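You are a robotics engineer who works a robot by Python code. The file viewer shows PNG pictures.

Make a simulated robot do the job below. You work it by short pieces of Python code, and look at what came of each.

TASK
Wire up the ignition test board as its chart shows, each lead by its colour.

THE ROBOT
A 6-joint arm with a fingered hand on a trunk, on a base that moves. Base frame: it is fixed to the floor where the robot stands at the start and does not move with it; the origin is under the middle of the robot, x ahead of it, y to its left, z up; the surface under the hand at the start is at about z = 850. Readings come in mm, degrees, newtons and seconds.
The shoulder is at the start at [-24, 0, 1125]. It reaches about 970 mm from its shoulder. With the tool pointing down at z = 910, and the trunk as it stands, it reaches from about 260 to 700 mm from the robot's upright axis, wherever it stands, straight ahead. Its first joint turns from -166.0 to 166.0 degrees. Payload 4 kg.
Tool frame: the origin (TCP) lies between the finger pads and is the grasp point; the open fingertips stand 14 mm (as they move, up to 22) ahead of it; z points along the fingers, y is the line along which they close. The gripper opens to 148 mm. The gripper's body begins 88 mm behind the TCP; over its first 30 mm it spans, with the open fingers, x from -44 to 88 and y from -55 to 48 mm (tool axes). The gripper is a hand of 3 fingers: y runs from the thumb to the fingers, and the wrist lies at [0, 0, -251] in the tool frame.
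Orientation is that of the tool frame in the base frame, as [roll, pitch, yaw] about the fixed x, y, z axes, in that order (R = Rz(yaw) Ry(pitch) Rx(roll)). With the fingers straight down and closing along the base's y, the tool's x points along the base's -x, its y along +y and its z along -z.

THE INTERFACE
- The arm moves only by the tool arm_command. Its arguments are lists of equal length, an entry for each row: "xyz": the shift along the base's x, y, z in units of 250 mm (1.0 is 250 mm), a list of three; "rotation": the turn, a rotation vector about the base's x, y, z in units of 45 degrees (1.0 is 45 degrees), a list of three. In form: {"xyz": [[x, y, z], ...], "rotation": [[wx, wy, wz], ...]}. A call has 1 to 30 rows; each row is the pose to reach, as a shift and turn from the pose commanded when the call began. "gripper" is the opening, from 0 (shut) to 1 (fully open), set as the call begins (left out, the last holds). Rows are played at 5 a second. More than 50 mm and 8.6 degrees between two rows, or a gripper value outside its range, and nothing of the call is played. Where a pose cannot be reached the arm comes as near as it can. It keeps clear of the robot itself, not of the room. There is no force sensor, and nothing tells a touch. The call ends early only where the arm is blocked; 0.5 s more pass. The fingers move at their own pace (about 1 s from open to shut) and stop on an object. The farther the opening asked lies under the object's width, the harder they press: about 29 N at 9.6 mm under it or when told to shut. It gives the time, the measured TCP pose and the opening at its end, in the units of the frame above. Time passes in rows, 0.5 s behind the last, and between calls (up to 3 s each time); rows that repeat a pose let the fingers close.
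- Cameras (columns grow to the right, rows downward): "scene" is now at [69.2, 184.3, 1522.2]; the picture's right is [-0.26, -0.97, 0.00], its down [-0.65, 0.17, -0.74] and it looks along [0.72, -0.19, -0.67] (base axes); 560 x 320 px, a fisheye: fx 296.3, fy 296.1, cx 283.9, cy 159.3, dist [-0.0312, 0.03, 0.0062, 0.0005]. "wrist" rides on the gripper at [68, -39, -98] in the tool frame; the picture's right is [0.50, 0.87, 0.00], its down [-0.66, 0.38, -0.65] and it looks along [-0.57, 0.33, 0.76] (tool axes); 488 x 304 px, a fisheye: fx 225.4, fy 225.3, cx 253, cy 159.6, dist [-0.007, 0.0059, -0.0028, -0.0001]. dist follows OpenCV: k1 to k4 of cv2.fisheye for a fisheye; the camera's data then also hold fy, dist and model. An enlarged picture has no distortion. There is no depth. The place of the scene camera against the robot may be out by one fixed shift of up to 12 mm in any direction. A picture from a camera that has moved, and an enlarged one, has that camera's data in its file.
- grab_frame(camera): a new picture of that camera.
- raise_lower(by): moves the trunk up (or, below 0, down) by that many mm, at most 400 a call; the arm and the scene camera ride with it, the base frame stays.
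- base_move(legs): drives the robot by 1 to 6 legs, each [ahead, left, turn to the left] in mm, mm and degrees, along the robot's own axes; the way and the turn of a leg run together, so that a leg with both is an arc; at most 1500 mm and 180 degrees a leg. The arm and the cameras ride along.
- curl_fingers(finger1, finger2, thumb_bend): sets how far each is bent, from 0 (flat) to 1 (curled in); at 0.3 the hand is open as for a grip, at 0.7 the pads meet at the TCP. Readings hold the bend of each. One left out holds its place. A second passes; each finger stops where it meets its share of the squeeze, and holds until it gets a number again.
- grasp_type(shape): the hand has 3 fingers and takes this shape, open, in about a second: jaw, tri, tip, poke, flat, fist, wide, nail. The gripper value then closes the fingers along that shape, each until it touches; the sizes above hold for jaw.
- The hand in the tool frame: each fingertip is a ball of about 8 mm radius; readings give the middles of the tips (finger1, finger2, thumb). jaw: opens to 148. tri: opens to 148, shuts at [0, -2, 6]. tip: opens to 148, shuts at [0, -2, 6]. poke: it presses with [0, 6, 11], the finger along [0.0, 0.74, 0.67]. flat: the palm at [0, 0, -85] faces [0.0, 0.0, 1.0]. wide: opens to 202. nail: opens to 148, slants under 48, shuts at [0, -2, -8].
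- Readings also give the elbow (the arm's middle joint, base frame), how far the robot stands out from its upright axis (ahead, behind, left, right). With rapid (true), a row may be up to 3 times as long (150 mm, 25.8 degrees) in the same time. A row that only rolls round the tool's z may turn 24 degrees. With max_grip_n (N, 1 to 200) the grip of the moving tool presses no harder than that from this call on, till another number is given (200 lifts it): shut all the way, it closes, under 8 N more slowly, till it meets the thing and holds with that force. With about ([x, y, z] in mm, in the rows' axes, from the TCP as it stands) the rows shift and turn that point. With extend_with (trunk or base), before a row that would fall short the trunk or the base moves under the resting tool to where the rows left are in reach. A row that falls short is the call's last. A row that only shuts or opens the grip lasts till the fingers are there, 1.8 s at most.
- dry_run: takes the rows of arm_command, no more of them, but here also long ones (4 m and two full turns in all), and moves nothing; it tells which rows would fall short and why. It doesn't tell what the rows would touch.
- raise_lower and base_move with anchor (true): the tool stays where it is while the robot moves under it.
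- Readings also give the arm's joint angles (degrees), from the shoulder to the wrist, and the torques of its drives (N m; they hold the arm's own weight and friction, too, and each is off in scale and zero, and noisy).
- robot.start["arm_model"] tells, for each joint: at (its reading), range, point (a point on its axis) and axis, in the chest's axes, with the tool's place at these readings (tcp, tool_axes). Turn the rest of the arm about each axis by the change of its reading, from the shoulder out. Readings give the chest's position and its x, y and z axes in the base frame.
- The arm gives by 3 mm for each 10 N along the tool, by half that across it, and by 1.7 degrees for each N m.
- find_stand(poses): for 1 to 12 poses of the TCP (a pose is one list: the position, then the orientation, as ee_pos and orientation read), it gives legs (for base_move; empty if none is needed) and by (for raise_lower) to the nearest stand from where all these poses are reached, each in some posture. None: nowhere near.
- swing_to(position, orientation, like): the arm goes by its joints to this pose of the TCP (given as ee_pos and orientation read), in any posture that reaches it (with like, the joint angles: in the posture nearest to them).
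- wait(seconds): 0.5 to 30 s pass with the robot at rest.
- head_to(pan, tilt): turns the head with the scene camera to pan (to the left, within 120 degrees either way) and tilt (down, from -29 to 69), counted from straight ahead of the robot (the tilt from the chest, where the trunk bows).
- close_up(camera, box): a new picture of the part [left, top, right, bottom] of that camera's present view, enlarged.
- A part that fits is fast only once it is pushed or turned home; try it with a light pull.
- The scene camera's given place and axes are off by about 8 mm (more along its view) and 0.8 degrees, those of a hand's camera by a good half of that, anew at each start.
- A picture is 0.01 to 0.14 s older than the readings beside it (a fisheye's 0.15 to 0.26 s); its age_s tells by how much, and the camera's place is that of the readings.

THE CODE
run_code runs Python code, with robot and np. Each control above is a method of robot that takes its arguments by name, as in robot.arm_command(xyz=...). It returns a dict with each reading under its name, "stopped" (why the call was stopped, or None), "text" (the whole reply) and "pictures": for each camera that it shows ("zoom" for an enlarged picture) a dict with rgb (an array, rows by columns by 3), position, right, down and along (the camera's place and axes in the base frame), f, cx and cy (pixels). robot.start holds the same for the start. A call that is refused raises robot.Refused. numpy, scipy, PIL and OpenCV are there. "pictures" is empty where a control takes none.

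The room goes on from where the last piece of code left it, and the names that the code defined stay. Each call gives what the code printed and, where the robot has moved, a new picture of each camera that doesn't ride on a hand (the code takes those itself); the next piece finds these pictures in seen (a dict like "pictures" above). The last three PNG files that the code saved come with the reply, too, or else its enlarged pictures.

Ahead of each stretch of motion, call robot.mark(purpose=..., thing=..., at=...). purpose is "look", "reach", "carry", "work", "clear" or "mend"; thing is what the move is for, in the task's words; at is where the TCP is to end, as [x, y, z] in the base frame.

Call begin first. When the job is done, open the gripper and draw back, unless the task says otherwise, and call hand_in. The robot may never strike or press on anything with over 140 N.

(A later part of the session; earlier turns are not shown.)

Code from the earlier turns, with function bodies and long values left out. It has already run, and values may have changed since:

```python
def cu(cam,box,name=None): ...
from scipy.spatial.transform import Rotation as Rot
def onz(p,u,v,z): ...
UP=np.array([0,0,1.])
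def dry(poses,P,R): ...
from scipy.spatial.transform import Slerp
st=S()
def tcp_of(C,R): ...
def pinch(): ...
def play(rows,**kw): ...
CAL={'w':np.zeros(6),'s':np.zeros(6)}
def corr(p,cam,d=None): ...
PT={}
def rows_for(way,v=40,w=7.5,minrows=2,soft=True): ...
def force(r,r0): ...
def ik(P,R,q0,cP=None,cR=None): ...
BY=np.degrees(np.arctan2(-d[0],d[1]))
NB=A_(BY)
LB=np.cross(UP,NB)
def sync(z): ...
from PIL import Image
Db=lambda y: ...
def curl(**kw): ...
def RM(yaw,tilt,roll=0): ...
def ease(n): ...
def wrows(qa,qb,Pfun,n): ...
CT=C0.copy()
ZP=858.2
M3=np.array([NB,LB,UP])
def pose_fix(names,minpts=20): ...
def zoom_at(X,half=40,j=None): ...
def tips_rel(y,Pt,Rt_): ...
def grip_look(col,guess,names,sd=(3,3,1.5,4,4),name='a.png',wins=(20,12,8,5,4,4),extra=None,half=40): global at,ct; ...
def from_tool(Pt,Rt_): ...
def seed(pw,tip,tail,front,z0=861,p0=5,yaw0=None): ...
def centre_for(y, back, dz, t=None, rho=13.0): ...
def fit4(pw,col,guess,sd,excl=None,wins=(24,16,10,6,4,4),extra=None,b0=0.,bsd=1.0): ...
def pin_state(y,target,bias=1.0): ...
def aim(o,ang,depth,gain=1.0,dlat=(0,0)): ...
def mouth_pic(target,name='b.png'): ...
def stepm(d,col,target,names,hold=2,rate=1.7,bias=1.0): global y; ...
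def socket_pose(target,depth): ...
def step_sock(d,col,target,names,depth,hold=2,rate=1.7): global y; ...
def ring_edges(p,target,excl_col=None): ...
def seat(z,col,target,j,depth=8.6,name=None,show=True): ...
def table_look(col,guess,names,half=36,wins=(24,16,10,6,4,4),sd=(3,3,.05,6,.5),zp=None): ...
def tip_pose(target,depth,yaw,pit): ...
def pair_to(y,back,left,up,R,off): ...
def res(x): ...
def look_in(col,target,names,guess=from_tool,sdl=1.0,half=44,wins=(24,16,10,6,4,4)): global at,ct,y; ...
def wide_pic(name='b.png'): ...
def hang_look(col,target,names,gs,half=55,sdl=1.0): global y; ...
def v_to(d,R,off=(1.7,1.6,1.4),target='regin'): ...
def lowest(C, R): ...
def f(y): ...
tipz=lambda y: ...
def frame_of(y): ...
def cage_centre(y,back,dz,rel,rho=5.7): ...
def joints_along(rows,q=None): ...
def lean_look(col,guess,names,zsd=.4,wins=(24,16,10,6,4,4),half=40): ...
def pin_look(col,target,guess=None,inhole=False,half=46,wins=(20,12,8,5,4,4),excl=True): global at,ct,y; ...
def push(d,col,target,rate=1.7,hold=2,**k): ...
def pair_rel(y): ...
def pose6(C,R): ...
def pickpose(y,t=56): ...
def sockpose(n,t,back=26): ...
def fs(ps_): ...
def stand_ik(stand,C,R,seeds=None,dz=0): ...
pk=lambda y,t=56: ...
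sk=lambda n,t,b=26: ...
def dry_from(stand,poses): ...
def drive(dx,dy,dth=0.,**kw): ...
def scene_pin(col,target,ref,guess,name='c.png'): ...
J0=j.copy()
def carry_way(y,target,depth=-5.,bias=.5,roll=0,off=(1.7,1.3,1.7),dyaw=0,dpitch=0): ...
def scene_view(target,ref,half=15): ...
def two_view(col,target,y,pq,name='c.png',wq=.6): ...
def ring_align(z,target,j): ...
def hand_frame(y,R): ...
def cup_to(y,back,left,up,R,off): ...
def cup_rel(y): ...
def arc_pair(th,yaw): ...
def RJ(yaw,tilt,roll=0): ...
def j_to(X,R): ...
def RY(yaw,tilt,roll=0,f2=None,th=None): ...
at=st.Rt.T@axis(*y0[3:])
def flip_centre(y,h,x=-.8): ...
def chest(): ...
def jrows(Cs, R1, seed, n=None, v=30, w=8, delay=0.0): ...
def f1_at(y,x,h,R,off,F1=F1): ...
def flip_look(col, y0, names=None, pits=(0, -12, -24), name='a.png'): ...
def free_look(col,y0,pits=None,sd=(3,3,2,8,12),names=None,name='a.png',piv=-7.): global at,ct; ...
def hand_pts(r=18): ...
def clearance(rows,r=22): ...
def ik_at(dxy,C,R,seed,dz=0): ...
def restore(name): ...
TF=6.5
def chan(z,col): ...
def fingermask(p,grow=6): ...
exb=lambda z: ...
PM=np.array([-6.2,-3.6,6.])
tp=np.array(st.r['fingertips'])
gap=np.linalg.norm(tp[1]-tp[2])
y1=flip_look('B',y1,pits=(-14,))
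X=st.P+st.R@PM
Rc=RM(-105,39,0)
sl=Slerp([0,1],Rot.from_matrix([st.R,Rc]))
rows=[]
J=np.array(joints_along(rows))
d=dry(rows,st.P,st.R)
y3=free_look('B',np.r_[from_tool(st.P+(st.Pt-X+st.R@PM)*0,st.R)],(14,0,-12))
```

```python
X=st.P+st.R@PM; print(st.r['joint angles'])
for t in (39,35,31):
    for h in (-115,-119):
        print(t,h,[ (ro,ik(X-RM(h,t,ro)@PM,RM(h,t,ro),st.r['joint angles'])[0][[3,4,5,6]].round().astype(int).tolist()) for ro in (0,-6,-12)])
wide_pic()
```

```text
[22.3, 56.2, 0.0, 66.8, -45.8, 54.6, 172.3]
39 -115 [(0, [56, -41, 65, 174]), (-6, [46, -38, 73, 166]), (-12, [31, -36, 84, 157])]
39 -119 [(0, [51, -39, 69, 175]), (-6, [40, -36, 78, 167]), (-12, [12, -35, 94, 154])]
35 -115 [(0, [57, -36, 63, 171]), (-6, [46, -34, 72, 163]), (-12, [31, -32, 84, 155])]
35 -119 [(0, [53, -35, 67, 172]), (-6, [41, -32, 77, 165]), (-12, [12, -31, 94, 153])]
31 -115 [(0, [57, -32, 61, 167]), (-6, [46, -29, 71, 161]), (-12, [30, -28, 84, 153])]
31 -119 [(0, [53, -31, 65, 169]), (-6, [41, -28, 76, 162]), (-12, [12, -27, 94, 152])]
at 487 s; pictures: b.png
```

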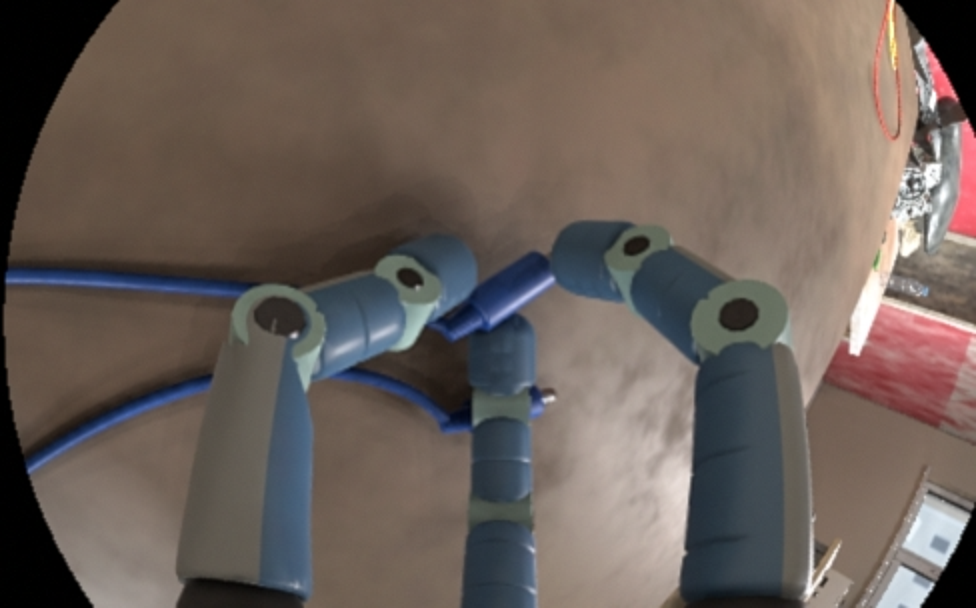

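```python
PV=np.array([-9.5,3.,6.]); X=st.P+st.R@PV; Rc=RM(-118,39,-5); sl=Slerp([0,1],Rot.from_matrix([st.R,Rc])); rows=[]
for s_ in (.2,.55,.87,1,1):
    R=sl(s_).as_matrix(); rows.append((X+UP*.8*s_-R@PV,R))
d=dry(rows,st.P,st.R); print(d['text'].split('\n')[0]); assert 'every row' in d['text']
r=play(rows,max_grip_n=8); rF=st.r
y3=free_look('B',y3,(-3,-14,8))
```

```text
every row is in reach
t 488.7 rows 5 pinch cmd [813.7 338.4 867.6] meas-cmd [ 0.3  0.7 -1.1] rot err [-0.1 -0.2 -0.1] tips [[21.5, 12.4, 6.5], [-12.1, 7.8, 6.9], [-0.3, -16.9, 5.7]] [0.61, 0.66, 0.66]
true-cmd [-0.2  1.7  0.2]
fit [ 812.63  338.25  866.67 -132.02   -6.09   -0.07] sd [0.5  0.05 0.62 0.76 1.09 0.31] 224 0.21
fit [ 812.58  338.26  866.6  -131.94   -5.97   -0.04] sd [0.49 0.05 0.61 0.77 1.1  0.29] 224 0.21
fit [ 812.68  338.25  866.72 -132.07   -6.17   -0.09] sd [0.55 0.06 0.68 0.8  1.15 0.34] 224 0.21
best [ 812.6  338.3  866.7 -132.    -6.1]
f1,f2,thumb,centre from plug (ahead,left,up) [[14.6, 5.9, 17.9], [-3.2, -14.0, -3.0], [-11.9, 11.7, -6.6], [-2.4, -0.1, 0.9]]
rel tilt 44.7
at 489 s; pictures: scene, a.png
```

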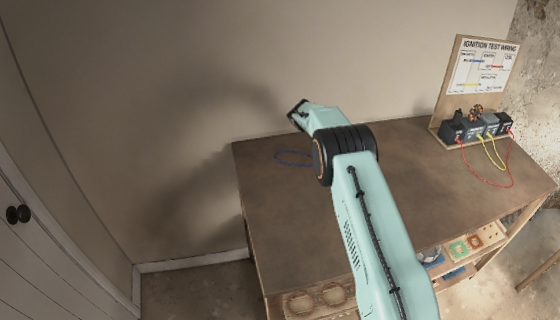

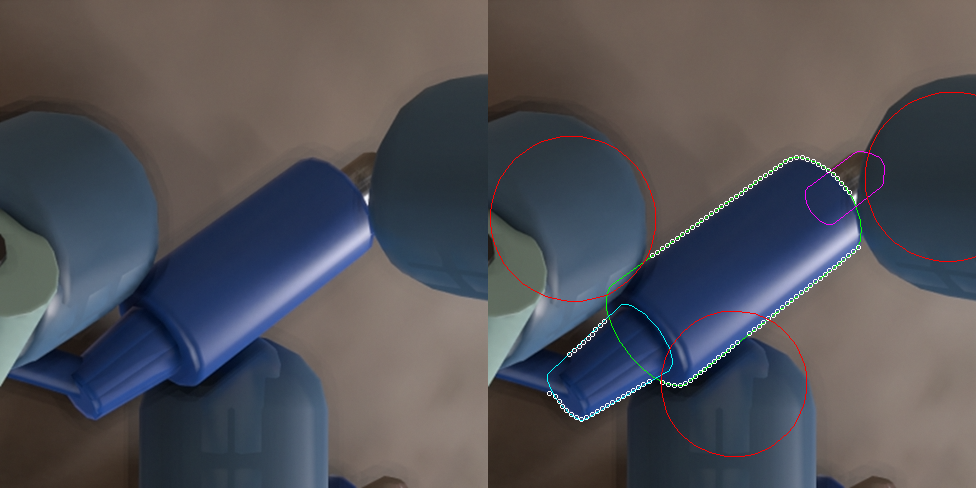

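```python
curl(finger1=.682,finger2=.682,thumb_bend=.68)
st.r=robot.wait(seconds=.5); print(st.r['fingertips'],st.r['bend'])
y5=free_look('B',np.r_[y3[:3],-124,-8],(-8,-20))
```

```text
489.6 [[15.1, 8.7, 6.2], [-11.7, 8.0, 7.4], [-0.6, -12.0, 6.2]] [0.64, 0.66, 0.68] force [0.1 0.1 0.8]
[[15.3, 8.0, 6.9], [-12.7, 8.3, 7.0], [-0.3, -10.1, 5.0]] [0.65, 0.65, 0.68]
true-cmd [0.1 1.4 0.4]
fit [ 809.62  338.21  869.07 -127.84   -8.32    0.  ] sd [0.62 0.3  0.72 2.51 3.13 0.3 ] 112 0.1
fit [ 809.66  338.26  869.08 -128.27   -8.86   -0.  ] sd [0.63 0.31 0.72 2.44 3.04 0.3 ] 112 0.09
best [ 809.7  338.3  869.1 -128.3   -8.9]
f1,f2,thumb,centre from plug (ahead,left,up) [[8.0, 6.8, 10.3], [-5.3, -11.8, -5.9], [-9.4, 10.1, -5.9], [-3.8, 2.7, -1.7]]
rel tilt 47.8
at 490 s; pictures: scene, a.png
```

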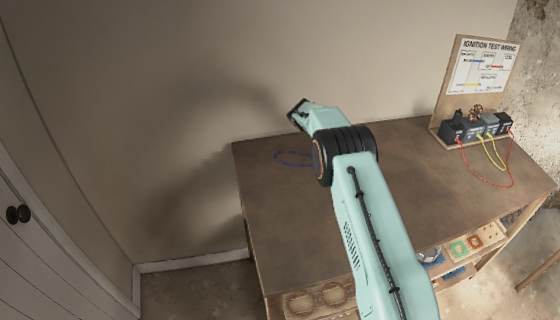

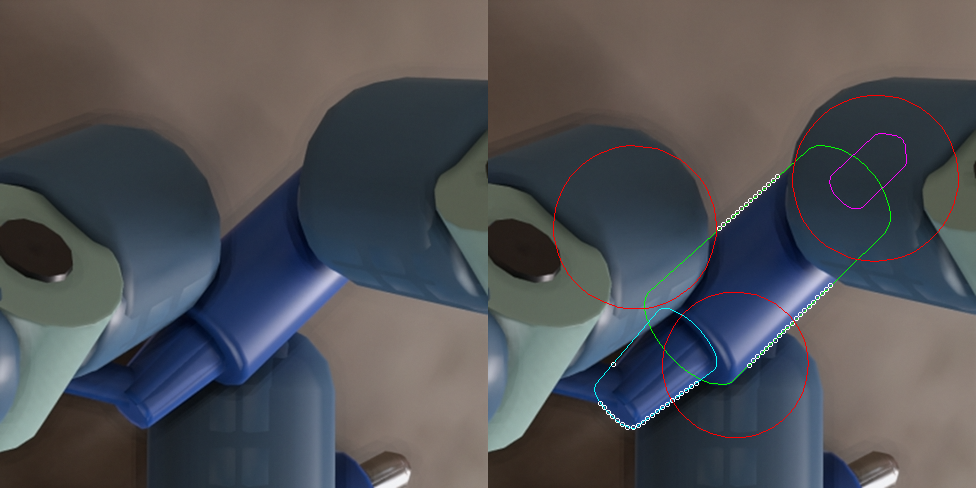

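```python
curl(thumb_bend=.667)
curl(finger1=.684,finger2=.684)
st.r=robot.wait(seconds=.5); print(st.r['fingertips'],st.r['bend'])
y5=free_look('B',y5,(-10,-22))
```

```text
491.6 [[11.9, 5.3, 7.0], [-10.9, 7.3, 7.2], [0.2, -13.3, 5.8]] [0.66, 0.66, 0.67] force [ 0.4 -0.8  0.1]
492.7 [[11.2, 6.0, 6.3], [-10.9, 7.3, 7.2], [0.7, -12.1, 4.8]] [0.68, 0.67, 0.67] force [ 0.1 -0.3  0.1]
[[11.2, 6.0, 6.3], [-11.9, 8.7, 6.8], [-0.7, -10.6, 4.1]] [0.68, 0.66, 0.67]
true-cmd [0.1 1.4 0.4]
fit [ 813.    336.65  865.6  -119.21  -22.45   -0.04] sd [0.76 0.06 0.94 1.18 1.08 0.31] 118 0.15
fit [ 813.01  336.65  865.61 -119.23  -22.47   -0.04] sd [0.75 0.06 0.93 1.17 1.06 0.31] 118 0.15
best [ 813.   336.7  865.6 -119.2  -22.4]
f1,f2,thumb,centre from plug (ahead,left,up) [[2.4, 0.9, 11.9], [-6.3, -14.3, -3.5], [-8.4, 8.1, -4.1], [-4.0, -0.4, 0.9]]
rel tilt 61.4
at 494 s; pictures: scene, a.png
```

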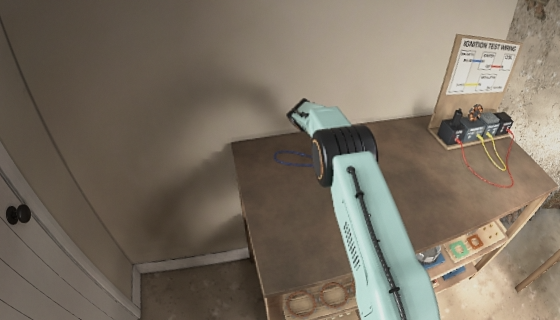

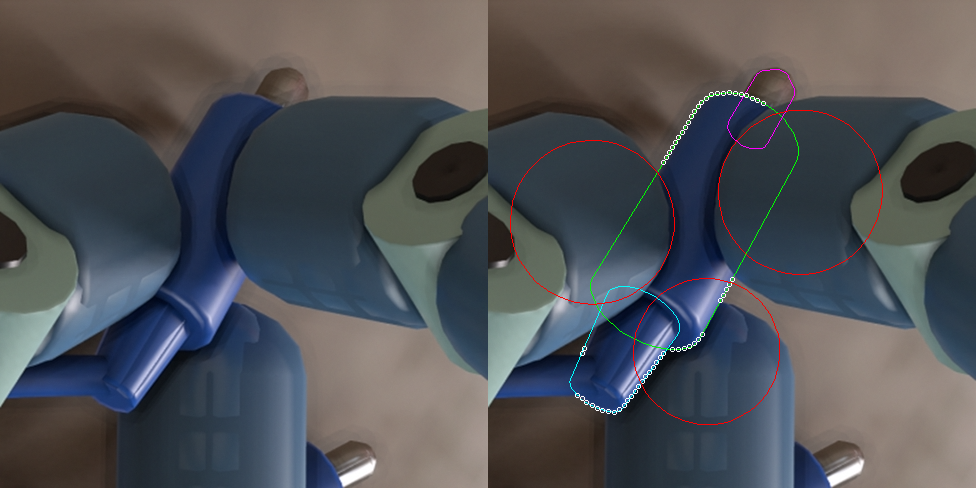

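```python
y5[:3]+=1.5*(y5[:3]-st.pw['position'])/np.linalg.norm(y5[:3]-st.pw['position']); ct=st.Rt.T@(y5[:3]-st.Pt)
b1=np.array(st.r['robot x, y, heading'][:2]); S2=np.array([84.,110.6]); dS=np.r_[S2-b1,0]
cE=545*NB+(PT['ignin']@LB+15)*LB+UP*906-dS; R1=RM(-55,60,4); c0=pinch(); print(cE@NB,cE@LB)
rows,Q=jrows([c0+UP*20-LB*4,c0+(cE-c0)*[.4,.4,0]+UP*42,cE],R1,(-10,-30,95),v=26,w=7.5,delay=.04)
print(len(rows)); print(Q[:,3:].T.round().astype(int)); print([lowest(P+R@CT,R)[2] for P,R in rows]); pin_t=ct+21.6*at; print([round((P+R@pin_t)[2]-852) for P,R in rows])
d=dry(rows,st.P,st.R); print(d['text'].split('\n')[0]); assert 'every row' in d['text']
robot.mark(purpose='carry',thing='blue lead plug to igniter IN',at=list(map(float,PT['ignin']-NB*35)))
r=play(rows,max_grip_n=6); rF=st.r
y6=free_look('B',from_tool(st.P,st.R)); wide_pic()
```

```text
558.4813401710061 398.88774815409283
18
[[ 44  51  59  67  74  81  87  92  97 101 105 109 112 114 117 118 118 118]
 [-37 -35 -33 -31 -28 -26 -24 -22 -19 -17 -15 -13 -10  -8  -6  -4  -4  -4]
 [ 75  70  62  53  45  37  29  21  13   5  -4 -12 -20 -28 -36 -42 -44 -45]
 [168 163 157 150 144 137 131 125 118 112 105  99  92  86  79  75  73  73]]
[16.9, 31.6, 42.0, 51.5, 59.9, 63.4, 62.7, 59.7, 55.8, 51.6, 47.4, 43.5, 40.0, 36.9, 34.5, 33.1, 32.7, 32.6]
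[11, 22, 27, 31, 35, 38, 40, 41, 42, 43, 44, 46, 47, 49, 50, 51, 51, 51]
every row is in reach
t 499.1 rows 18 pinch cmd [651.2 216.8 906. ] meas-cmd [ 0.7 -0.  -1.6] rot err [-0.  -0.2  0.3] tips [[11.2, 6.0, 6.3], [-10.0, 5.3, 5.4], [-0.5, -16.0, 4.6]] [0.68, 0.69, 0.65]
true-cmd [0.6 0.6 0.3]
fit [657.35 216.82 904.92 -57.17   4.06   0.03] sd [0.05 0.71 0.72 0.8  1.25 0.31] 110 0.11
best [657.4 216.8 904.9 -57.2   4.1]
f1,f2,thumb,centre from plug (ahead,left,up) [[4.2, -4.4, 12.0], [-6.6, -13.7, -3.7], [-9.5, 9.4, -3.6], [-3.1, -4.4, 1.6]]
rel tilt 55.9
at 499 s; pictures: scene, a.png, b.png
```

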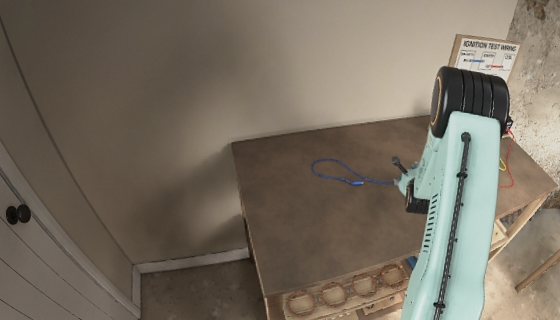

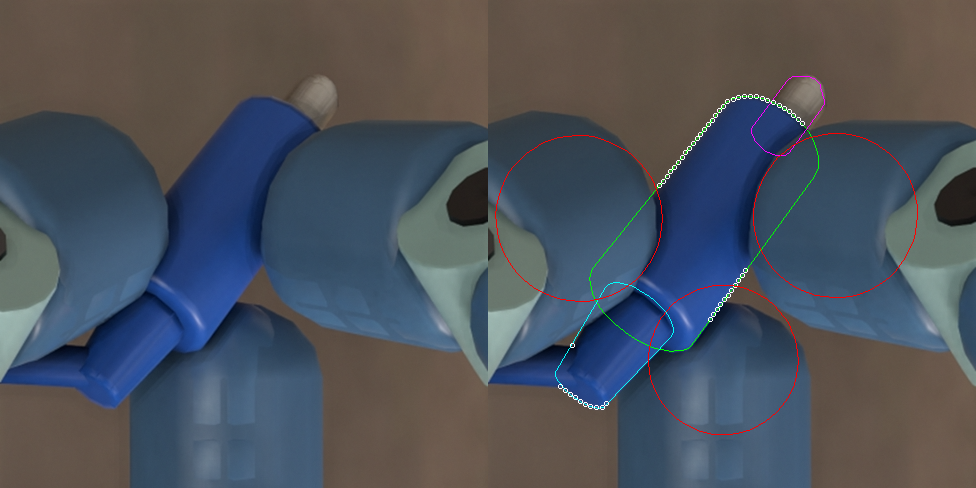

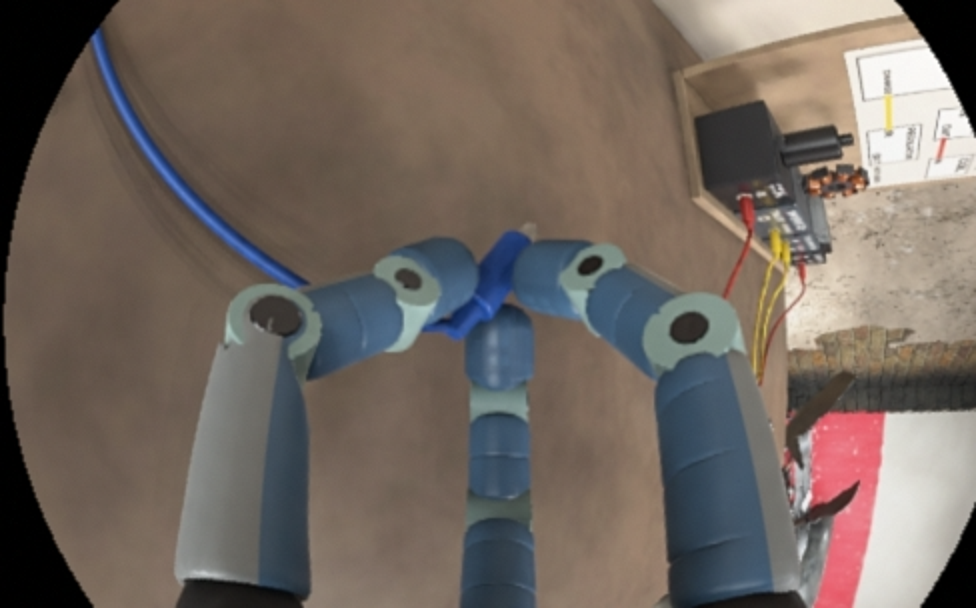

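```python
curl(thumb_bend=.68)
za=cu('scene',[300,140,420,215],'b.png')
y6=free_look('B',y6)
```

```text
500.4 [[11.2, 6.0, 6.3], [-10.6, 6.9, 7.2], [-0.2, -12.4, 5.7]] [0.68, 0.67, 0.68] force [ 1.1 -0.3 -0.5]
true-cmd [0.4 0.6 0.4]
fit [654.78 214.78 904.62 -60.64  -2.07  -0.02] sd [0.1  1.15 1.13 1.18 1.22 0.3 ] 69 0.22
best [654.8 214.8 904.6 -60.6  -2.1]
f1,f2,thumb,centre from plug (ahead,left,up) [[2.5, -1.2, 12.8], [-4.2, -12.4, -4.7], [-8.1, 9.1, -3.1], [-3.7, -1.5, 1.7]]
rel tilt 61.2
at 501 s; pictures: scene, b.png, a.png
```

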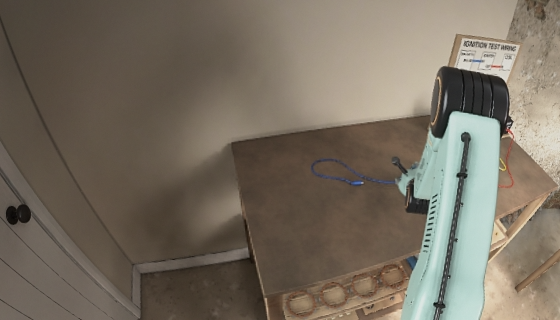

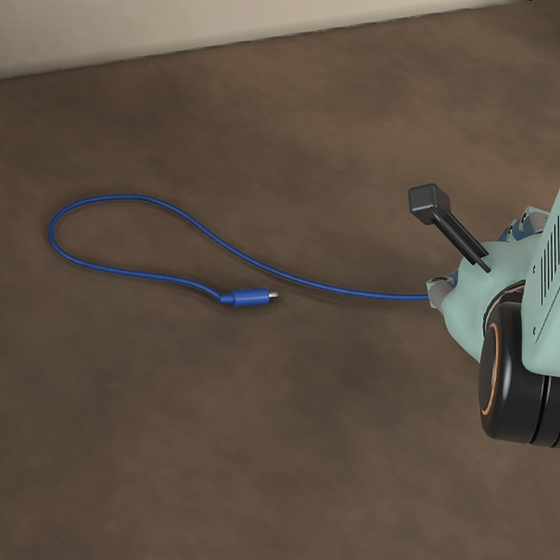

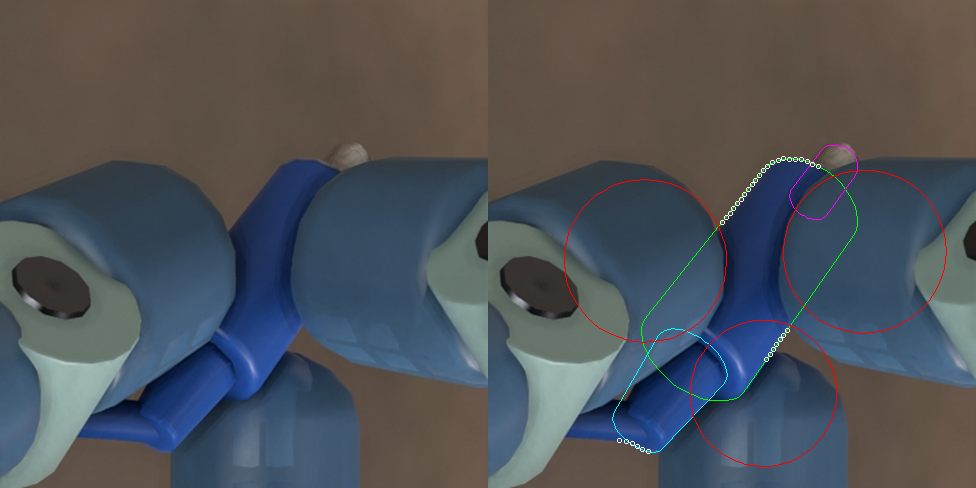

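```python
h=np.radians(st.r['robot x, y, heading'][2]); leg=np.array([[np.cos(h),np.sin(h)],[-np.sin(h),np.cos(h)]])@dS[:2]; print(leg)
r=drive(leg[0],leg[1]); print(r['fingertips'])
print(st.P@NB,st.P@LB,st.P[2])
y6=free_look('B',from_tool(st.P,st.R)); wide_pic()
```

```text
[-211.3 -624.4]
None 506.6 [78.0, 111.1, 0.1] chest moved [-208.  -625.3   -0.7]
read-pred [-1.9 -0.   1. ] [-0.1 -0.2  0. ]
[[11.2, 6.0, 6.3], [-12.1, 7.1, 6.3], [0.1, -11.5, 5.4]]
538.8188428077171 -257.1515789810622 908.6956152904678
true-cmd [0.8 0.6 0.4]
fit [ 446.2  -411.03  904.31  -57.89   -0.16    0.01] sd [0.11 1.15 1.13 1.35 1.47 0.3 ] 69 0.18
best [ 446.2 -411.   904.3  -57.9   -0.2]
f1,f2,thumb,centre from plug (ahead,left,up) [[2.6, -0.9, 12.7], [-6.5, -12.8, -5.2], [-7.9, 9.2, -2.1], [-4.0, -0.9, 1.8]]
rel tilt 59.9
at 507 s; pictures: scene, a.png, b.png
```

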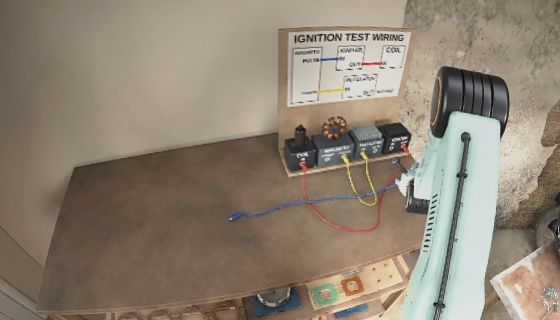

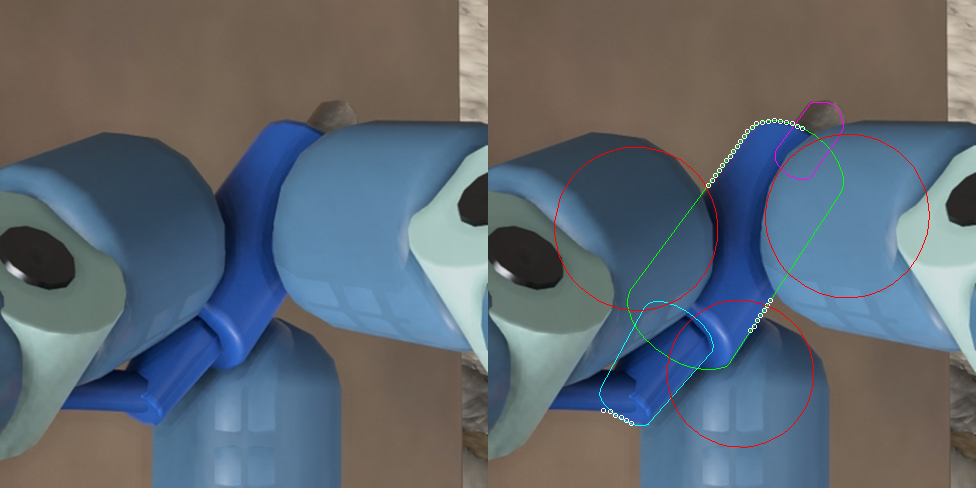

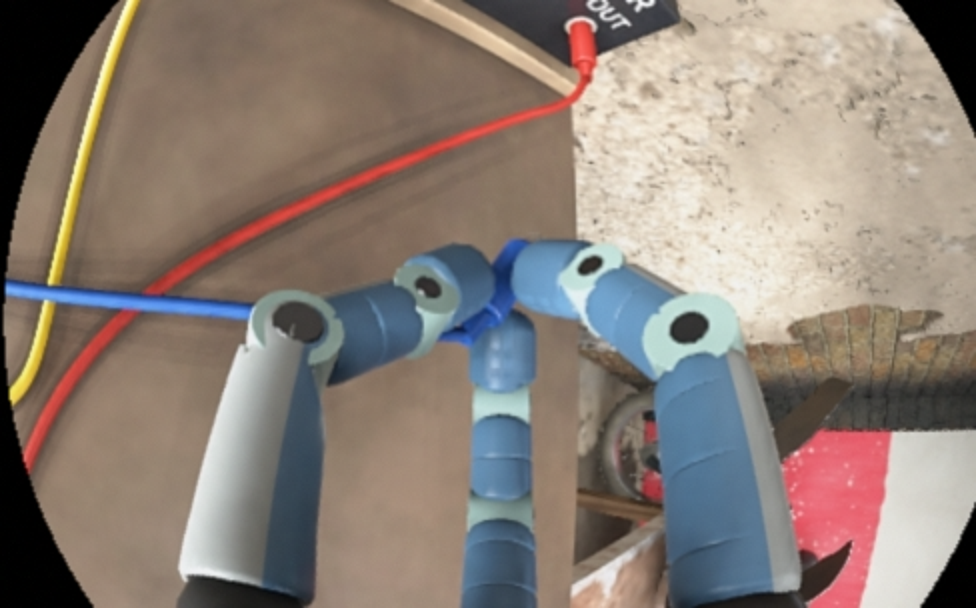

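```python
st.R=Rot.from_rotvec([0,0,-.15],degrees=True).as_matrix()@st.R
wE=carry_way(y6,'ignin',depth=-7.5,bias=1.8,roll=0,off=(0.8,2.5,1.5),dpitch=0); c0=pinch()
rows=rows_for([(wE[0]-NB*30+UP*5+LB*2,Slerp([0,1],Rot.from_matrix([st.R,wE[1]]))(.85).as_matrix()),wE],22,7)
print(np.array(joints_along(rows))[:,4:7].T,clearance(rows,13)); d=dry(rows,st.P,st.R); print(d['text'].split('\n')[0]); assert 'every row' in d['text']
r=play(rows+[rows[-1]]); rF=st.r
o,ang=pin_look('B','ignin')
```

```text
[[ -8. -19. -31. -43. -55. -66. -71. -74. -75. -75.]
 [-44. -44. -44. -44. -45. -46. -47. -47. -47. -47.]
 [ 74.  78.  84.  90.  96. 103. 107. 110. 111. 111.]] [125, 114, 100, 84, 65, 47, 31, 23, 20, 20]
every row is in reach
t 508.9 rows 11 pinch cmd [ 546.7 -459.   895.7] meas-cmd [-0.3  0.5  0.3] rot err [ 0.3 -0.   0.1] tips [[11.2, 6.0, 6.3], [-11.9, 6.1, 7.2], [0.1, -11.5, 5.4]] [0.68, 0.67, 0.67]
fit [ 552.76 -457.19  895.57  -16.69    1.45   -0.01] sd [0.63 0.87 1.06 1.56 1.89 0.39] 54 0.22
ring pts 64 true-cmd [1.2 2.4 1.7]
f1,f2,thumb,centre from plug (ahead,left,up) [[2.9, -1.2, 12.6], [-6.3, -11.8, -5.7], [-7.9, 9.1, -1.8], [-4.0, -1.1, 1.9]]
pin tip (in,left,up) [-8.23  1.14  1.9 ] axis (left,up) [0.43 1.45]
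at 509 s; pictures: scene, a.png
```

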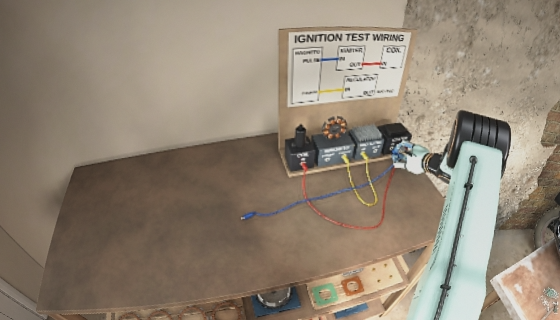

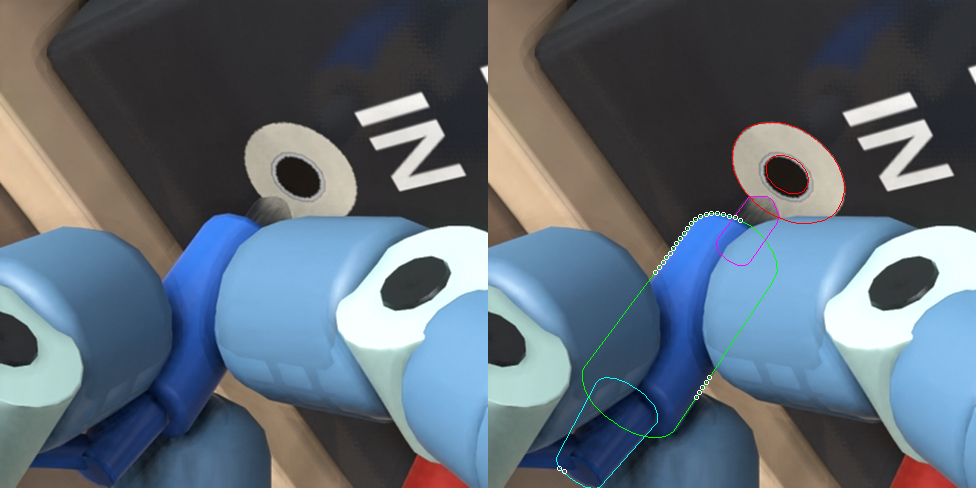

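```python
o=np.array([-7.3,.4,1.0]); ang=np.array([0.,0.])
w1=aim(o,ang,-1.5); w2=aim(o,ang,3.6)
rows=rows_for([w1],4,3,minrows=2,soft=False); P1,R1=rows[-1]; P2=tcp_of(*w2)
rows+=[(P1+(P2-P1)*s_,R1) for s_ in (.36,.72,1,1,1)]
robot.mark(purpose='work',thing='blue lead plug into igniter IN',at=list(map(float,P2+NB*6)))
r=play(rows); print(force(r,rF))
o,ang=pin_look('B','ignin',inhole=False)
```

```text
t 510.6 rows 8 pinch cmd [ 557.  -462.6  894.7] meas-cmd [-1.4  0.2  0.3] rot err [0.2 0.1 0. ] tips [[11.2, 6.0, 6.3], [-11.9, 6.1, 7.2], [0.1, -11.5, 5.4]] [0.68, 0.67, 0.67]
[ 3.2 -0.1 -0.2]
fit [ 561.1  -460.48  894.42  -16.86    0.96    0.05] sd [0.63 0.87 1.07 1.35 1.6  0.4 ] 57 0.2
ring pts 46 true-cmd [-0.1  1.9  1.6]
f1,f2,thumb,centre from plug (ahead,left,up) [[3.4, -1.4, 12.8], [-5.6, -12.1, -5.6], [-7.3, 8.8, -1.8], [-3.4, -1.3, 2.0]]
pin tip (in,left,up) [0.71 0.38 0.56] axis (left,up) [0.26 0.96]
at 511 s; pictures: scene, a.png
```

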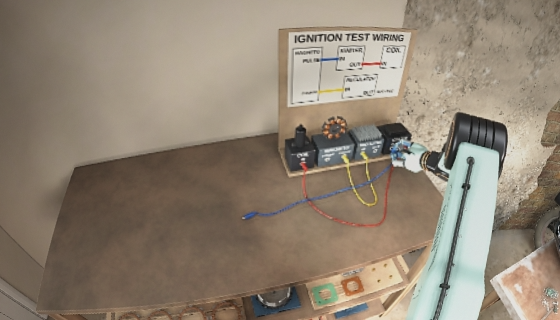

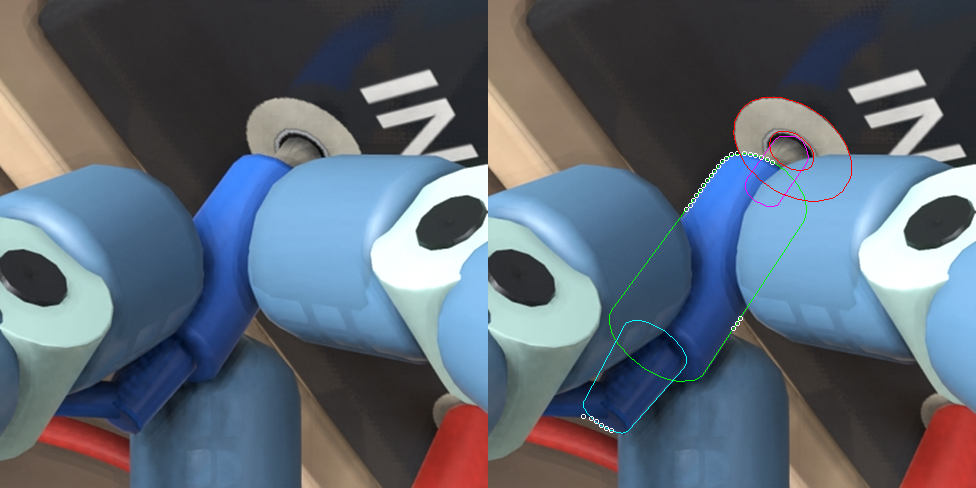

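```python
P=st.P+M3.T@np.array([5.5,.3,.5]); 
r=play([(st.P+(P-st.P)*s_,st.R) for s_ in (.15,.4,.65,.85,1,1,1)],max_grip_n=16); print(force(r,rF))
o,ang=pin_look('B','ignin',guess=tip_pose('ignin',3.3,2,2),inhole=True,half=50,wins=(30,20,12,8,5,4,4))
```

```text
t 512.5 rows 7 pinch cmd [ 562.4 -463.9  895.2] meas-cmd [-1.5 -0.1  0.7] rot err [ 0.2 -0.  -0. ] tips [[10.1, 6.1, 6.2], [-14.4, 4.2, 7.7], [0.1, -9.9, 4.7]] [0.68, 0.66, 0.67]
[ 0.4  0.5 -0.3]
fit [ 561.78 -462.78  895.08  -12.58   -2.22    0.23] sd [0.68 1.31 1.57 3.02 4.11 0.64] 29 0.27
ring pts 39 true-cmd [0.8 2.  2.1]
f1,f2,thumb,centre from plug (ahead,left,up) [[7.3, -0.2, 12.6], [-1.9, -9.0, -8.5], [-1.5, 9.9, -0.7], [1.7, 1.0, 2.3]]
pin tip (in,left,up) [ 1.95 -0.01  0.03] axis (left,up) [ 4.54 -2.22]
at 512 s; pictures: scene, a.png
```

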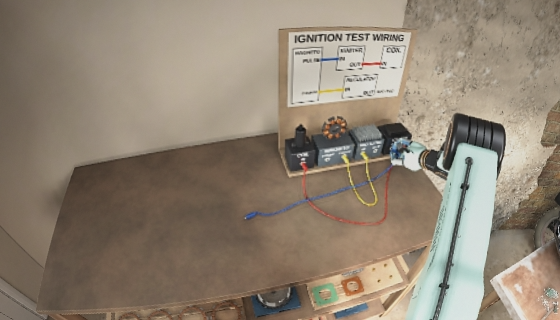

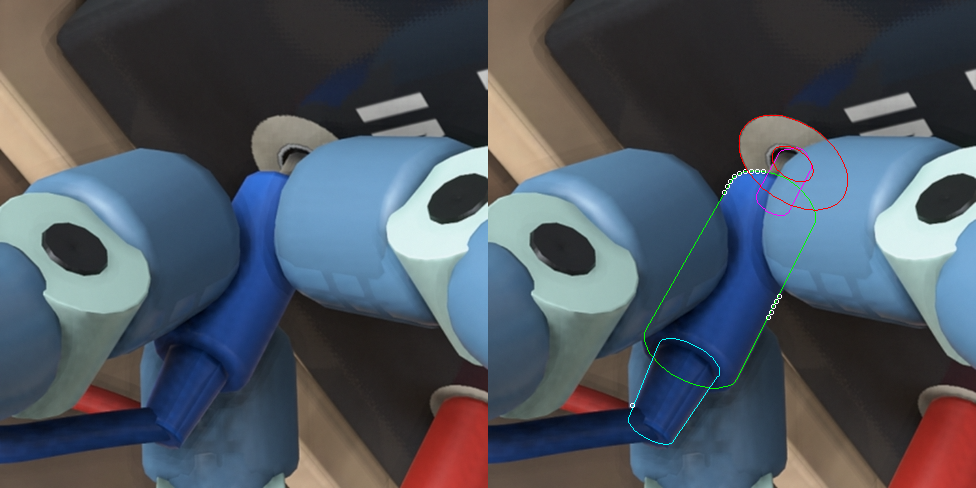

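```python
robot.mark(purpose='mend',thing='blue lead plug in igniter IN (grip it tighter)',at=list(map(float,st.P)))
PM=np.array([-5.5,-3.,6.]); X=st.P+st.R@PM; R1=RM(BY+1,68,2); sl=Slerp([0,1],Rot.from_matrix([st.R,R1])); print(np.degrees(np.arccos(-st.R[2,2])),Rot.from_matrix(R1@st.R.T).as_rotvec(degrees=True)@M3.T)
rows=[(X+M3.T@(np.array([.3,.8,-.5])*s_)-sl(s_).as_matrix()@PM,sl(s_).as_matrix()) for s_ in (.3,.7,1,1)]
r=play(rows); print(force(r,rF)); rF=st.r
curl(finger1=.69,finger2=.696,thumb_bend=.692)
o,ang=pin_look('B','ignin',guess=tip_pose('ignin',2,3,0),inhole=True,half=50,wins=(30,20,12,8,5,4,4))
```

```text
60.23504311194831 [-1.7 -7.9 -2.2]
t 513.8 rows 4 pinch cmd [ 562.2 -462.9  895.1] meas-cmd [ 0.3 -0.1  0.6] rot err [0.  0.  0.3] tips [[10.3, 6.6, 7.1], [-20.7, 3.9, 7.9], [0.5, -4.9, 1.7]] [0.68, 0.63, 0.69]
[-1.8  1.4 -0.3]
515.2 [[8.2, 5.1, 5.7], [-8.0, 4.6, 6.1], [0.6, -9.7, 5.9]] [0.69, 0.69, 0.69] force [0.1 0.4 0.5]
fit [ 561.62 -463.08  896.07  -11.66   -4.96   -0.  ] sd [1.37 1.63 1.59 3.07 4.23 0.4 ] 18 1.56
ring pts 50 true-cmd [1.5 1.6 2.5]
f1,f2,thumb,centre from plug (ahead,left,up) [[4.5, 0.9, 11.0], [0.2, -5.9, -3.0], [1.3, 10.7, -2.0], [2.0, 1.7, 1.8]]
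pin tip (in,left,up) [ 1.8  -0.   -0.01] axis (left,up) [ 5.46 -4.96]
at 516 s; pictures: scene, a.png
```

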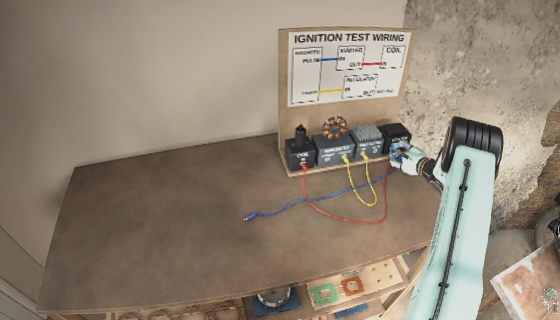

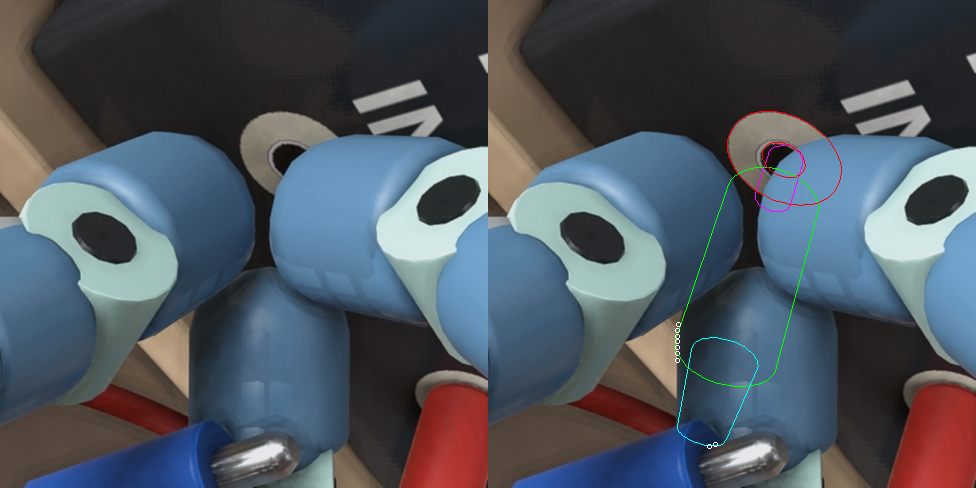

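```python
st.r=robot.wait(seconds=.5); print(st.r['fingertips'],st.r['bend'])
wide_pic('b.png'); z=sync(cu('wrist',[150,110,290,250])); Image.fromarray(z['rgb']).save('a.png'); zs=cu('scene',[370,125,440,195],'c.png')
```

```text
[[8.2, 5.1, 5.7], [-9.3, 4.9, 6.0], [0.6, -9.7, 5.9]] [0.69, 0.69, 0.69]
at 517 s; pictures: scene, b.png, a.png, c.png
```

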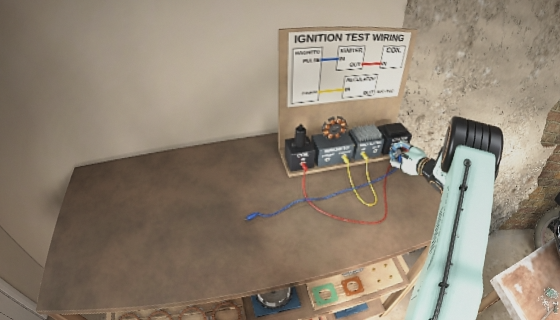

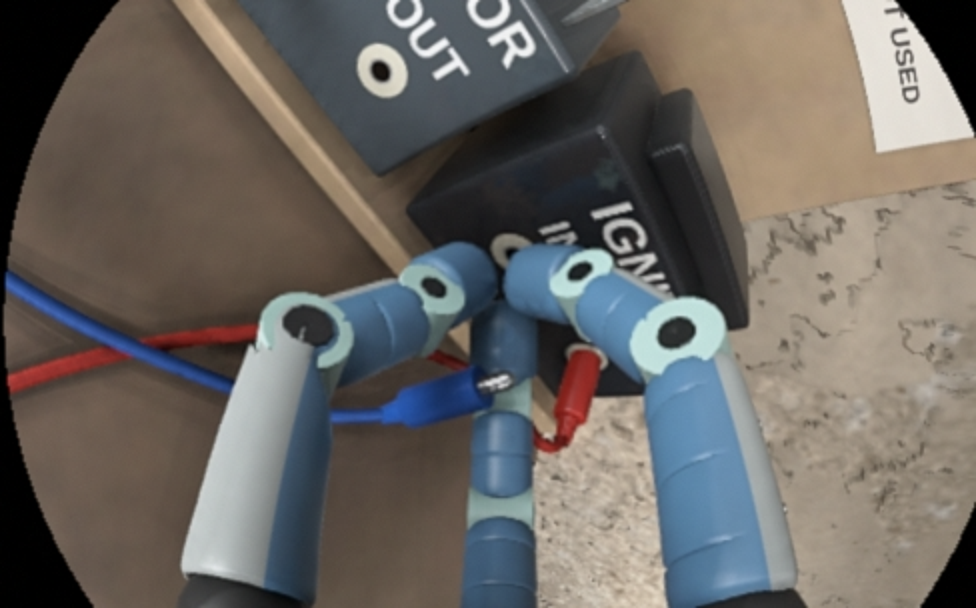

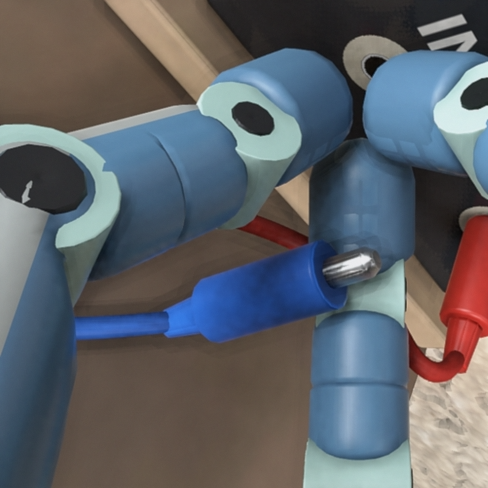

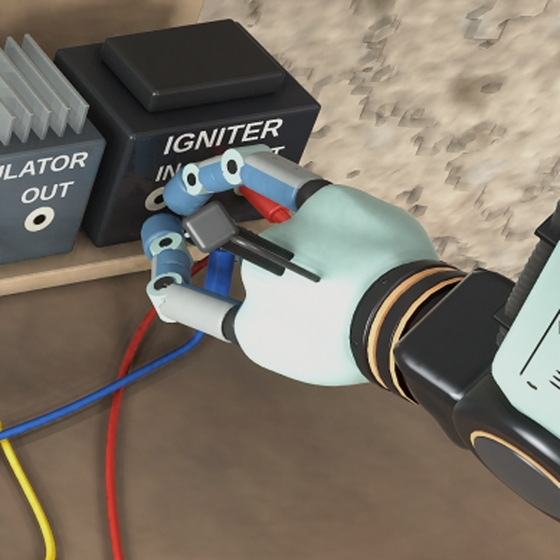

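```python
c0=pinch(); R1=RM(BY-4,58,0); c1=c0-NB*68-LB*14; c1[2]=874; print(lowest(c1,R1))
robot.mark(purpose='mend',thing='blue lead plug (lay it down)',at=list(map(float,tcp_of(c1,R1))))
rows=rows_for([(c0-NB*35-LB*6+UP*2,Slerp([0,1],Rot.from_matrix([st.R,R1]))(.6).as_matrix()),(c1,R1)],10,4)
r=play(rows+[rows[-1]],max_grip_n=8)
wide_pic('b.png'); zs=cu('scene',[370,140,440,210],'c.png')
```

```text
[28.9, 52.7, 5.5, 107.4]
t 519.5 rows 12 pinch cmd [ 493.  -456.3  874. ] meas-cmd [-0.4  0.2  0.1] rot err [ 0.3 -0.6  0.3] tips [[8.2, 5.1, 5.7], [-9.3, 4.9, 6.0], [0.6, -9.7, 5.9]] [0.69, 0.69, 0.69]
at 520 s; pictures: scene, b.png, c.png
```

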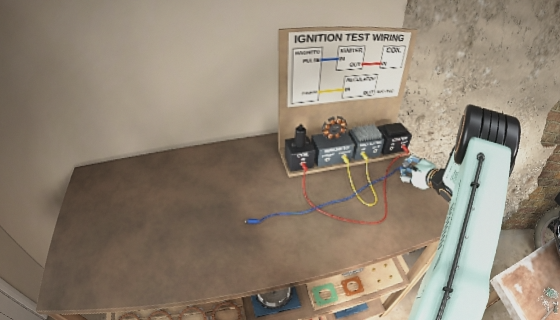

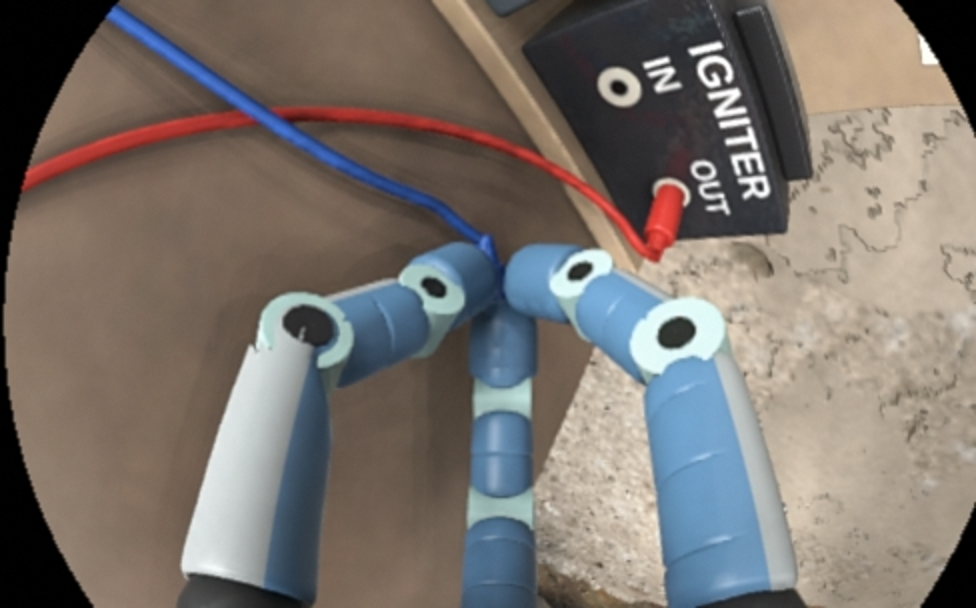

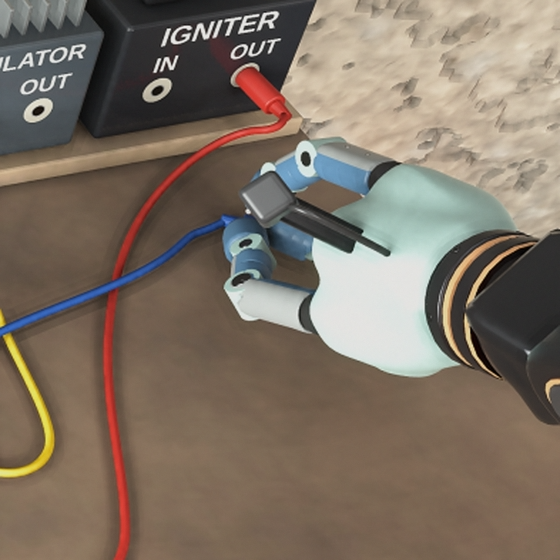

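```python
z=sync(cu('wrist',[225,108,270,153])); Image.fromarray(z['rgb']).save('a.png'); pw=corr(z,'w',CAL['w']+J0)
sc=robot.grab_frame(camera='scene')['pictures']['scene']
w0=robot.grab_frame(camera='wrist')['pictures']['wrist']; pw0=corr(w0,'w',CAL['w']+J0)
for uv in ((243,119),(245.5,127),(251,145)): X_=onz(pw0,*uv,858); print(X_,X_@NB,X_@LB)
```

```text
[ 516.  -456.1  858. ] 627.3654910693926 -284.03289801521237
[ 512.  -460.2  858. ] 624.7556804793079 -289.07194456349146
[ 502.8 -469.4  858. ] 618.6763491435146 -300.58125674773925
at 520 s; pictures: a.png
```

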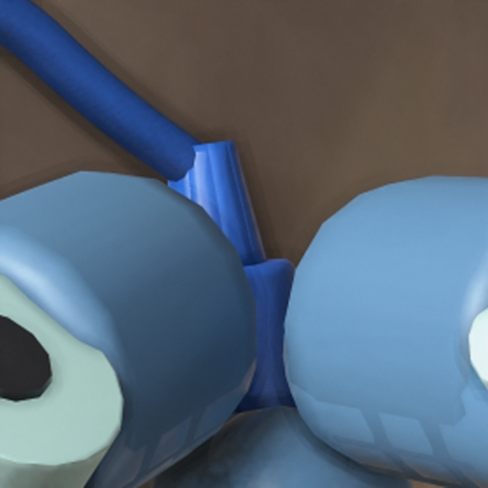

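```python
yG=np.r_[500,-472,ZP,-135,0]; Rf=RM(yG[3],TF); cH=flip_centre(yG,40); c0=pinch()
rows,Q=jrows([c0+UP*22-NB*6,cH+UP*12-NB*14,cH],Rf,(-3,55,142),v=30,w=8.2,delay=.03); print(len(rows)); print(Q[:,3:].T.round().astype(int)); print(clearance(rows,17)); print([lowest(P+R@CT,R)[2] for P,R in rows])
d=dry(rows,st.P,st.R); print(d['text'].split('\n')[0])
for t,h in ((35,-100),(38,-100),(35,-110),(30,-110),(38,-90)):
    c=flip_centre(yG,15)-NB*20; print(t,h,ik(tcp_of(c,RM(h,t)),RM(h,t),Q[-1])[0].round(),clearance([(tcp_of(c,RM(h,t)),RM(h,t))],17))
```

```text
19
[[ 92  95  96  96  96  94  92  88  84  78  72  65  57  48  38  27  17  12
   11]
 [-63 -59 -56 -52 -48 -44 -40 -36 -32 -28 -24 -20 -16 -13  -9  -5  -2  -1
   -1]
 [-45 -38 -30 -22 -14  -6   3  11  19  27  35  43  51  59  67  75  81  84
   84]
 [ 95  98 101 104 107 110 113 117 120 123 126 129 132 135 138 141 144 144
  145]]
[64, 65, 67, 69, 71, 72, 66, 54, 42, 32, 25, 20, 17, 15, 16, 15, 13, 12, 11]
[7.1, 13.2, 19.8, 26.1, 31.9, 37.1, 41.9, 46.3, 50.5, 54.2, 57.4, 59.8, 61.6, 62.7, 63.1, 62.6, 61.3, 60.3, 61.5]
every row is in reach
35 -100 [ 44. 112.   0. -48. -24.  91. 113.] [25]
38 -100 [ 43. 113.   0. -50. -27.  89. 114.] [26]
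35 -110 [ 43. 108.   0. -40. -27.  92. 124.] [19]
30 -110 [ 44. 106.   0. -38. -22.  94. 123.] [20]
38 -90 [ 44. 117.   0. -56. -22.  87. 103.] [34]
at 520 s; pictures: scene
```

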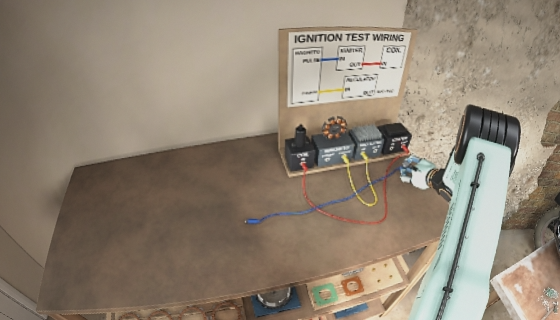

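```python
cP,cR=chest(); b0=np.array(st.r['robot x, y, heading'][:2]); print(b0@NB[:2],b0@LB[:2])
for v in (50,10,-30):
    s=(48*NB+v*LB)[:2]; print(v,s-b0)
    print('  flip',ik_at(s-b0,flip_centre(yG,10),RM(-135,6.5),(-3,55,142)),'hover',ik_at(s-b0,flip_centre(yG,40),RM(-135,6.5),(-3,55,142))[3])
    for t,h in ((35,-110),(35,-100),(38,-100),(38,-90)): print('   ',t,h,ik_at(s-b0,flip_centre(yG,15)-NB*20,RM(h,t),(-60,35,160)))
    print('  ignin',ik_at(s-b0,PT['ignin']-NB*28,RM(BY,60),(-60,-40,100)),'pulse',ik_at(s-b0,PT['pulse']-NB*28,RM(BY,68),(0,-50,60)))
```

```text
41.867879769723864 129.04294108391963
50 [-17.4 -77.3]
  flip [46, 61, 0, 50, -1, 63, 151, 0.0] hover 50
    35 -110 [36, 52, 0, 76, -44, 45, 166, 0.0]
    35 -100 [37, 49, 0, 83, -49, 36, 163, 0.0]
    38 -100 [36, 49, 0, 84, -56, 37, 170, 0.0]
    38 -90 [38, 47, 0, 90, -65, 28, 170, 0.0]
  ignin [54, 50, 0, 97, -54, -44, 91, 0.0] pulse [26, 45, 0, 120, -11, -60, 65, 0.0]
10 [ -29.2 -115.6]
  flip [42, 57, 0, 58, -2, 60, 154, 0.0] hover 58
    35 -110 [33, 50, 0, 80, -45, 45, 171, 0.0]
    35 -100 [33, 47, 0, 86, -51, 37, 168, 0.0]
    38 -100 [32, 48, 0, 87, -56, 38, 174, 0.0]
    38 -90 [34, 45, 0, 93, -66, 30, 175, 0.0]
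  ignin [50, 48, 0, 102, -47, -44, 86, 0.0] pulse [21, 45, 0, 121, -4, -60, 64, 0.0]
-30 [ -41.  -153.8]
  flip [39, 54, 0, 64, -2, 57, 157, 0.0] hover 64
    35 -110 [29, 49, 0, 82, -45, 47, 175, 0.0]
    35 -100 [30, 46, 0, 89, -51, 39, 173, 0.0]
    38 -100 [28, 46, 0, 89, -57, 40, 178, 0.0]
    38 -90 [30, 44, 0, 96, -66, 32, 179, 0.0]
  ignin [46, 46, 0, 107, -41, -45, 81, 0.0] pulse [15, 44, 0, 121, 2, -60, 62, 0.0]
at 520 s; pictures: none, as the robot has not moved
```

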